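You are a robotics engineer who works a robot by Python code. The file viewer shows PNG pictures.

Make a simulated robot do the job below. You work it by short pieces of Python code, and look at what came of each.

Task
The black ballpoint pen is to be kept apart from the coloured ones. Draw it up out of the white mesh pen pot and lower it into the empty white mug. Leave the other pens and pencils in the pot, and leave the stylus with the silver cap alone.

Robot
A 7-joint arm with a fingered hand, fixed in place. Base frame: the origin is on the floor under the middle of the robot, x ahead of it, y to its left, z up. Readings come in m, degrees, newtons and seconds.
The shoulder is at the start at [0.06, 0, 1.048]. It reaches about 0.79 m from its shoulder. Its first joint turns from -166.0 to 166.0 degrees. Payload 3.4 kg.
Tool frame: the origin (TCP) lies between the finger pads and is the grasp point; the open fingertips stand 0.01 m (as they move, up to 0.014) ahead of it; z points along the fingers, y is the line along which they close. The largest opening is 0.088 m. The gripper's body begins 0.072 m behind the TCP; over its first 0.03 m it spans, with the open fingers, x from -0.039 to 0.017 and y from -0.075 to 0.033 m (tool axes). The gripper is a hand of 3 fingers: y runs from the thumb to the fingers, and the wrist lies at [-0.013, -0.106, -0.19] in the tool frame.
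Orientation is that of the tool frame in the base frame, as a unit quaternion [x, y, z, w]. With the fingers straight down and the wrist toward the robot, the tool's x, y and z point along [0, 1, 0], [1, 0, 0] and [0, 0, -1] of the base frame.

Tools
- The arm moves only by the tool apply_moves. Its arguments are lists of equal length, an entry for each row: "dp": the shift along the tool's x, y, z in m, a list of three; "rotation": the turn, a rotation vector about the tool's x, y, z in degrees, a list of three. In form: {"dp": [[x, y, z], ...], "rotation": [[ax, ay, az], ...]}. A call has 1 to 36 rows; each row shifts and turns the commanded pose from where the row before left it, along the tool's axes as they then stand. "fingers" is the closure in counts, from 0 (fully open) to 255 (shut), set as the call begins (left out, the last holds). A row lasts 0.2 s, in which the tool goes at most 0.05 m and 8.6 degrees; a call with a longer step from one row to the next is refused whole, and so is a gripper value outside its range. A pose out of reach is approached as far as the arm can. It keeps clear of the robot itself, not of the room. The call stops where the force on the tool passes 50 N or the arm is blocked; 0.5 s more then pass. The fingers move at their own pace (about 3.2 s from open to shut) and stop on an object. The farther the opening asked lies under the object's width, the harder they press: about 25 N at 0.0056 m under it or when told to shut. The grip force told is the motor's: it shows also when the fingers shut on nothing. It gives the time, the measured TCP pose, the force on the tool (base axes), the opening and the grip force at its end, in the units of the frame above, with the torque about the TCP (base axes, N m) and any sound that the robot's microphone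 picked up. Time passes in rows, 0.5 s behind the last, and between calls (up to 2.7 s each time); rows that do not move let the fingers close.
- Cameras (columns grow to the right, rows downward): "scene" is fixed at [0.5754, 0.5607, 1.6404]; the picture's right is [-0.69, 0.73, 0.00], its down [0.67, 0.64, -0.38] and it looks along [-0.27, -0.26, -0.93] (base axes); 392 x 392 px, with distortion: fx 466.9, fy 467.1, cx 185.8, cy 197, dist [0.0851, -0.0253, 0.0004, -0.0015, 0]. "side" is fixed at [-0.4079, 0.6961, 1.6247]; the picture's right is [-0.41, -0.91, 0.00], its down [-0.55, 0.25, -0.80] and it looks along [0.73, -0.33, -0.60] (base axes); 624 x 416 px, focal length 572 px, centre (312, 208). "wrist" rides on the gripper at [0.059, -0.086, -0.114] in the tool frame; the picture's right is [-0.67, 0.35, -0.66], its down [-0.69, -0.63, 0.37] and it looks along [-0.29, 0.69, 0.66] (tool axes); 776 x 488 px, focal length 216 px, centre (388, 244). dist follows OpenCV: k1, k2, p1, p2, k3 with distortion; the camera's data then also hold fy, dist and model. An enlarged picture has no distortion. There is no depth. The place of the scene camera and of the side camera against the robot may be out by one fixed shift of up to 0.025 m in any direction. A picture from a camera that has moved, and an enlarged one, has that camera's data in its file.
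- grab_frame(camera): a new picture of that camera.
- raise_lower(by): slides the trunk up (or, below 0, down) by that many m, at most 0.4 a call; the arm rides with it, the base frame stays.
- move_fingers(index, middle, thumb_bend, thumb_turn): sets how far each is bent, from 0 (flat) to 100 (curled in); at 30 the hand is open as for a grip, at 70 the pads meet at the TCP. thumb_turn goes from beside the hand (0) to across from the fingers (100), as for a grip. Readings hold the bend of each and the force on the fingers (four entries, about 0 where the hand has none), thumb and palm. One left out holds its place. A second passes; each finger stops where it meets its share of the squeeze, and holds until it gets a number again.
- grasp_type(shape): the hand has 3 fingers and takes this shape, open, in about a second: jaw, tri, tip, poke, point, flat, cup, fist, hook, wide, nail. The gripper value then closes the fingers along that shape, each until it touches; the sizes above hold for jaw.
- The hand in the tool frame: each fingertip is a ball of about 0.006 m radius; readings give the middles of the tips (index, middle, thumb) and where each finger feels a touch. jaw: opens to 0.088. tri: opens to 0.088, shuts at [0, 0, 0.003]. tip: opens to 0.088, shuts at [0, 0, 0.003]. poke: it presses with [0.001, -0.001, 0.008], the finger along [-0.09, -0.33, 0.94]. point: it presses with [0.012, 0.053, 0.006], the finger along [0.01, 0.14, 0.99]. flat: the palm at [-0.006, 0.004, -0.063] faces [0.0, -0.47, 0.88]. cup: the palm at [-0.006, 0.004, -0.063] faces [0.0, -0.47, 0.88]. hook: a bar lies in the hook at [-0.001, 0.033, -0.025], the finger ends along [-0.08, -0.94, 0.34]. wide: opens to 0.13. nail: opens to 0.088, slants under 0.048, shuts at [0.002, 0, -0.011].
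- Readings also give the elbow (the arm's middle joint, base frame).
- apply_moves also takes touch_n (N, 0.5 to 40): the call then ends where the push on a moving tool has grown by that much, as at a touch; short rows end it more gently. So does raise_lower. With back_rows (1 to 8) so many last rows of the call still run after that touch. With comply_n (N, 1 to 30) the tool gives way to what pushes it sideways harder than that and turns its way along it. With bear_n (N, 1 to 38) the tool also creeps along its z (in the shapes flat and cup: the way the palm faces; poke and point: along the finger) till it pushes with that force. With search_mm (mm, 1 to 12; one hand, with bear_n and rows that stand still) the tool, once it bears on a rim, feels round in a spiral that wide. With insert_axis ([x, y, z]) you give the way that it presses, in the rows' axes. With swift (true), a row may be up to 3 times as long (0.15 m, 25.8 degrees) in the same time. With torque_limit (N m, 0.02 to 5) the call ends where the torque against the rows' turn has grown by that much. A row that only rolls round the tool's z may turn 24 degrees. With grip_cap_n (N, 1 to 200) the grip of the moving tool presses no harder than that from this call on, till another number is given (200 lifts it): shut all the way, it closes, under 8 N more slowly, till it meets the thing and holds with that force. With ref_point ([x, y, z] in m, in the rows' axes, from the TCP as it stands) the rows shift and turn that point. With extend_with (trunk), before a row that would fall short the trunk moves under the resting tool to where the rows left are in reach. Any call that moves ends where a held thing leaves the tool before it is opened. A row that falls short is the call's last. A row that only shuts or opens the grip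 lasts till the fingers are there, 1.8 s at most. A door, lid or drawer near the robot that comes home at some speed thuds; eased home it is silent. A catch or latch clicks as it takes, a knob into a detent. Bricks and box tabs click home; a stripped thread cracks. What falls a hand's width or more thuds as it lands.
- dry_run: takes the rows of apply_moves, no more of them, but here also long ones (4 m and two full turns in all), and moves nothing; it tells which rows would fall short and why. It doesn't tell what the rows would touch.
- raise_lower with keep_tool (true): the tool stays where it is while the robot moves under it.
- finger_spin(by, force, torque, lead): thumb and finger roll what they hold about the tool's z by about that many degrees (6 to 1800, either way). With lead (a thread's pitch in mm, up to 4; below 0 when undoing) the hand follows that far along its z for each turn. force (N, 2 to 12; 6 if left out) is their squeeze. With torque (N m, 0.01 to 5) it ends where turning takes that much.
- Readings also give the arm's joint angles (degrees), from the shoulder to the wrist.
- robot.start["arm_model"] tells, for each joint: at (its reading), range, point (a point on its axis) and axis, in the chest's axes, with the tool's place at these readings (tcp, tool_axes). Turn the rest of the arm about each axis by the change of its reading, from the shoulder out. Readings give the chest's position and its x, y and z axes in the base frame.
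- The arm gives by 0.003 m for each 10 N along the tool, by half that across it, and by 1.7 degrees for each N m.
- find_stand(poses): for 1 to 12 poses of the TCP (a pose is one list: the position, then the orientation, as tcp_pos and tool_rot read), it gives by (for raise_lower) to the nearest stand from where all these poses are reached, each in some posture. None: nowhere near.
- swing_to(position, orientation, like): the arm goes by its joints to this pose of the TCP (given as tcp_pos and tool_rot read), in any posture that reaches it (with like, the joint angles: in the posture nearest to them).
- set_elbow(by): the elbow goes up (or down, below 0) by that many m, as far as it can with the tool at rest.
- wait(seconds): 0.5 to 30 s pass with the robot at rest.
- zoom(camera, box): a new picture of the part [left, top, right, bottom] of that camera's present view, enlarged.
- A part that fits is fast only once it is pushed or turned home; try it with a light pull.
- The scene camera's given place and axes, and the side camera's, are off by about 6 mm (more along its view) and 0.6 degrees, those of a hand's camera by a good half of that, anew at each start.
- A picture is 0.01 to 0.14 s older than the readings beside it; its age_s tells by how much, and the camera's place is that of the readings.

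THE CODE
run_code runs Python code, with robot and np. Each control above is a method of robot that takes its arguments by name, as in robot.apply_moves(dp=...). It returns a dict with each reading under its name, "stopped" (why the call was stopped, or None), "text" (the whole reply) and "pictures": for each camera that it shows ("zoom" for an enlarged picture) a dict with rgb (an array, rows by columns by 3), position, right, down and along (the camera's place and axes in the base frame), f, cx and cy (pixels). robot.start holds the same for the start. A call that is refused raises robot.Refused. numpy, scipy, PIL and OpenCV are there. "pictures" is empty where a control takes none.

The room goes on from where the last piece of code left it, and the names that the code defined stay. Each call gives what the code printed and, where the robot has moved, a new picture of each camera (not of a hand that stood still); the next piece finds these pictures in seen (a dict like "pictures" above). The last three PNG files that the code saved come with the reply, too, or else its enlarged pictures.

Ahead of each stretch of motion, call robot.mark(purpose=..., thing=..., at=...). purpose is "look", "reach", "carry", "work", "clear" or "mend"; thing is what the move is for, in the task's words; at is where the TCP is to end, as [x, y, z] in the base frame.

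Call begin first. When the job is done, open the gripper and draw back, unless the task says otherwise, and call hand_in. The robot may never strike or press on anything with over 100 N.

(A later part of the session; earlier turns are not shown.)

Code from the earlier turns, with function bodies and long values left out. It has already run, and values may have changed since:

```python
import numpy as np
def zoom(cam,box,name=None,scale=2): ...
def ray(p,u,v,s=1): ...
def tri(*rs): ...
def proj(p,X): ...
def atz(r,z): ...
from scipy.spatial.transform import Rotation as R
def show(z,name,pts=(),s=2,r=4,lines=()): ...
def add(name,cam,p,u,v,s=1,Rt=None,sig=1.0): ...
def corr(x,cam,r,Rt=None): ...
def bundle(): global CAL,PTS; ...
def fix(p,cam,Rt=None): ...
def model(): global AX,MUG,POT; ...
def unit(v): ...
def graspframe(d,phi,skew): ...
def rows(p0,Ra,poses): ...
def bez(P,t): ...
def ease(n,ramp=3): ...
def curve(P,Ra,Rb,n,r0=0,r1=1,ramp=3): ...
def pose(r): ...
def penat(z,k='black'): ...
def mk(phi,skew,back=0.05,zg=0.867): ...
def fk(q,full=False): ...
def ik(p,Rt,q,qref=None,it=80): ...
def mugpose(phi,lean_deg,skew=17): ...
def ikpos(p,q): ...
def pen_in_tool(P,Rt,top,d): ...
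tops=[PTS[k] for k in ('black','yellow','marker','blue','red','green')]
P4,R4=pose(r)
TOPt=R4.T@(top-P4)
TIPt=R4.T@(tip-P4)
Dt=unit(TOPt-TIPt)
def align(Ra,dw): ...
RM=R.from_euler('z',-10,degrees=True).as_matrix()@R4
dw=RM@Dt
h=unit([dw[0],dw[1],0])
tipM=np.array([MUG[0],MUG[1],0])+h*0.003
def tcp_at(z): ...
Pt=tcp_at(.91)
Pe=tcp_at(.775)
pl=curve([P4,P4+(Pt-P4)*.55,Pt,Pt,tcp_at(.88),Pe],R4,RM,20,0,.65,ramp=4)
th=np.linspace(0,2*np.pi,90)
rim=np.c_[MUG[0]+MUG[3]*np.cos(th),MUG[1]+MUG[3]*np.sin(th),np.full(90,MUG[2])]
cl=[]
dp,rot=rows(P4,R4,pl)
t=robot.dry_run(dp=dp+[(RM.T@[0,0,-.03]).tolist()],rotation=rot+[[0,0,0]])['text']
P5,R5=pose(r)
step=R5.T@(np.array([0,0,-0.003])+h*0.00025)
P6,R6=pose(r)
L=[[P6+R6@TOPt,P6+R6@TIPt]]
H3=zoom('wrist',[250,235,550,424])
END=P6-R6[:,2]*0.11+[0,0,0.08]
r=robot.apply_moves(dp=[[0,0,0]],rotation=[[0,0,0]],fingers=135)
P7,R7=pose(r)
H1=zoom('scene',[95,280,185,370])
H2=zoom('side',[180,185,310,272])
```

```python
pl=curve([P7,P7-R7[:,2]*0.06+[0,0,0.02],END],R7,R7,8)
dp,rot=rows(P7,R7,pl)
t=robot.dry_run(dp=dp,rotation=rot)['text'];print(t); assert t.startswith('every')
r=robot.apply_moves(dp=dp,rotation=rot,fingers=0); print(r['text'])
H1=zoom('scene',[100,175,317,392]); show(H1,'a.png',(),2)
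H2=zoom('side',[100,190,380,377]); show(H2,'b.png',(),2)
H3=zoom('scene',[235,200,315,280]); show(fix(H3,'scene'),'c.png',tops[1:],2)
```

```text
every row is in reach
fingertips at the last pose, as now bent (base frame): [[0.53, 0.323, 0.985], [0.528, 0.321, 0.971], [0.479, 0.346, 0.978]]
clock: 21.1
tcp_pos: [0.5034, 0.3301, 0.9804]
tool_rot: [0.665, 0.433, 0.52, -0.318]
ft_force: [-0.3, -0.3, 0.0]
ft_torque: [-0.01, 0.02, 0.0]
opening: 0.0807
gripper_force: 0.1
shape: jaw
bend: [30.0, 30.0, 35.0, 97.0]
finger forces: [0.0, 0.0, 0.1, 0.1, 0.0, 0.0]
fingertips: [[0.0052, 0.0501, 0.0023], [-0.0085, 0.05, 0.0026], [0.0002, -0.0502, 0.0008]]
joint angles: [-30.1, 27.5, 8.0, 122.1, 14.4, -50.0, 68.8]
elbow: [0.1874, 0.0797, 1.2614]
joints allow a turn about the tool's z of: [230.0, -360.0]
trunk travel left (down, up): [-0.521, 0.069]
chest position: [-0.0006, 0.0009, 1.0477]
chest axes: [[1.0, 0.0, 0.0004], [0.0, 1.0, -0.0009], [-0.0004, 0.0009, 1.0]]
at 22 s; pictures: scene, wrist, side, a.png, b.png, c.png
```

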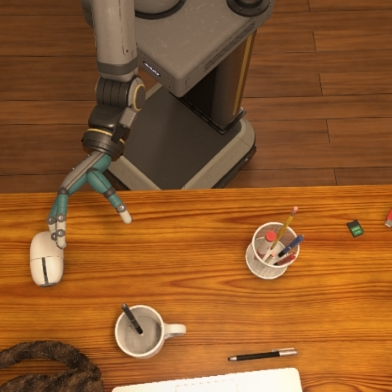

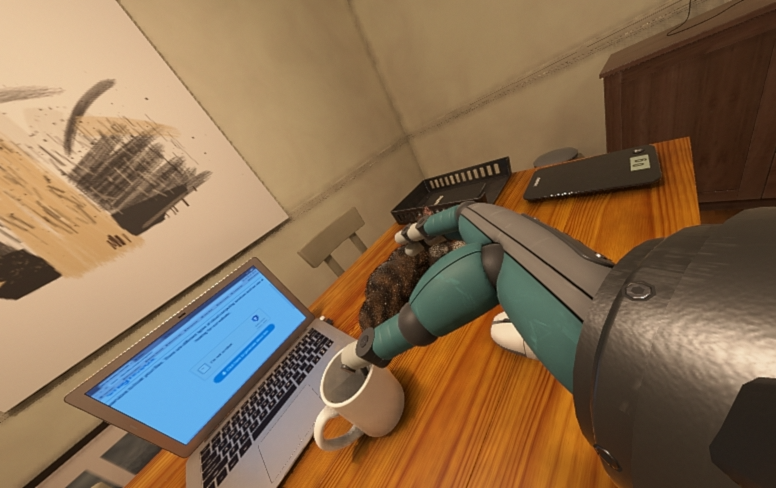

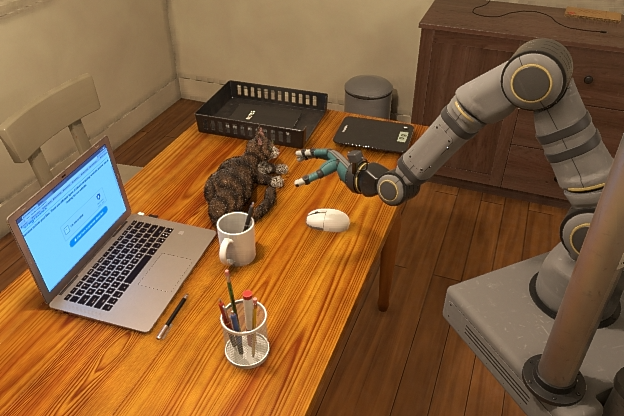

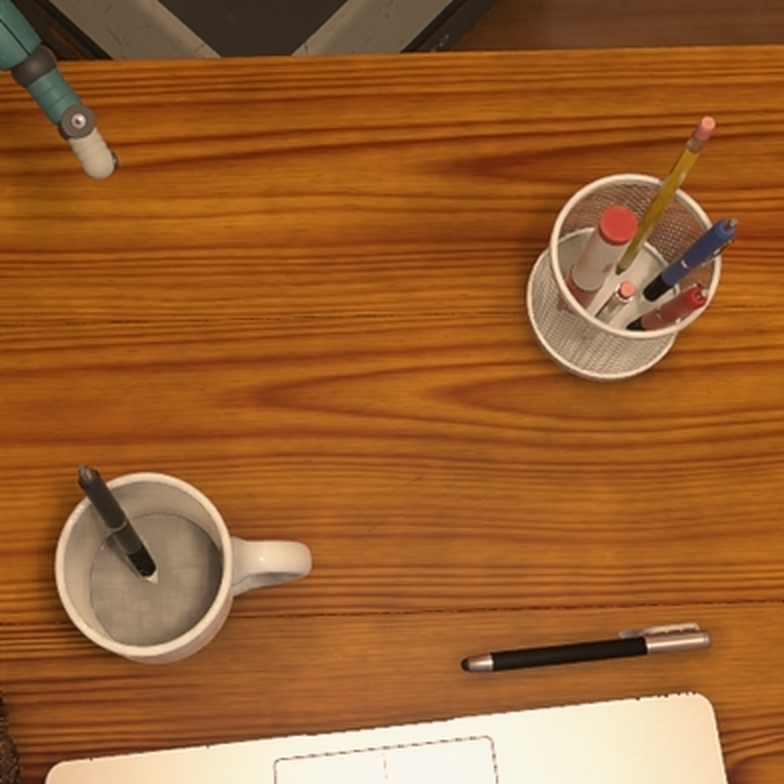

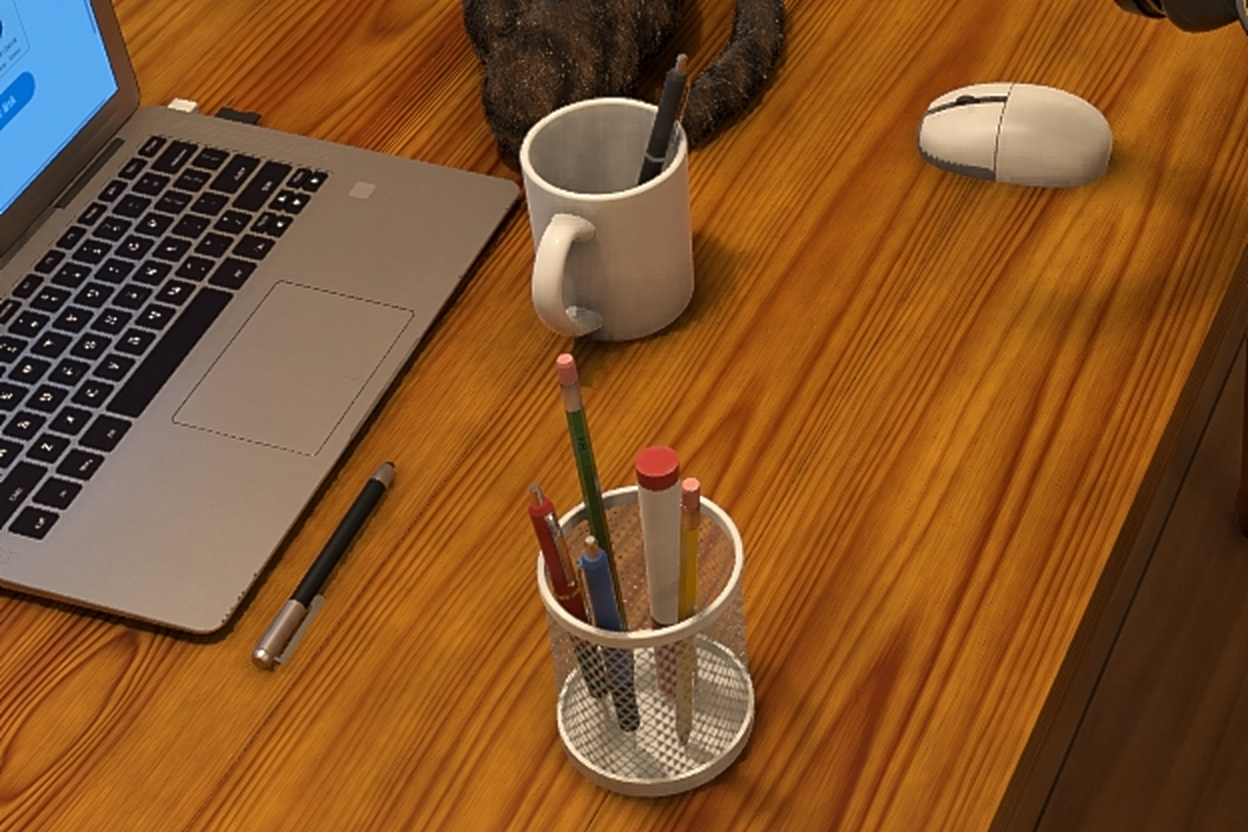

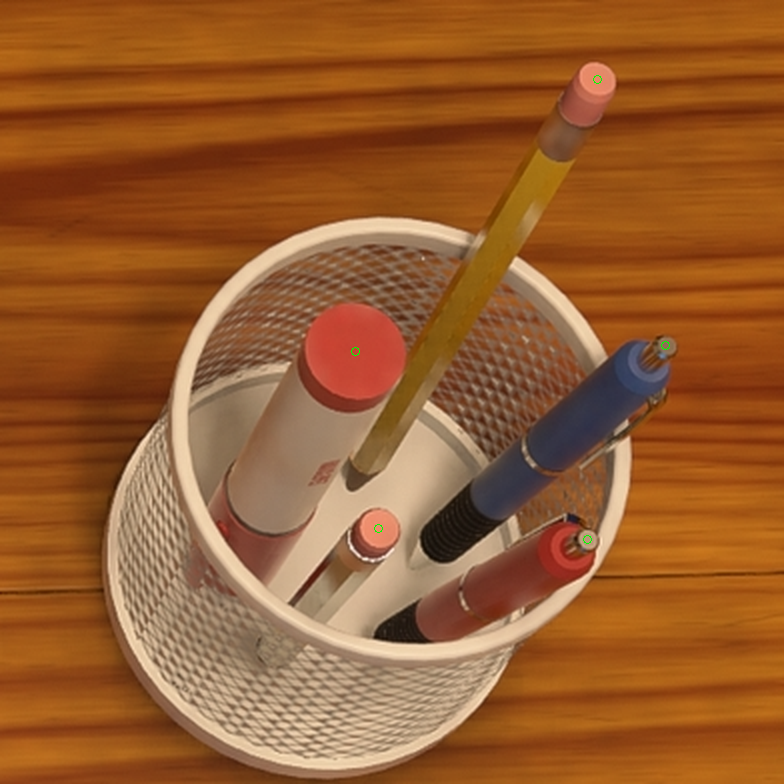

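Request:
hand_in()

```text
Handed in.
```

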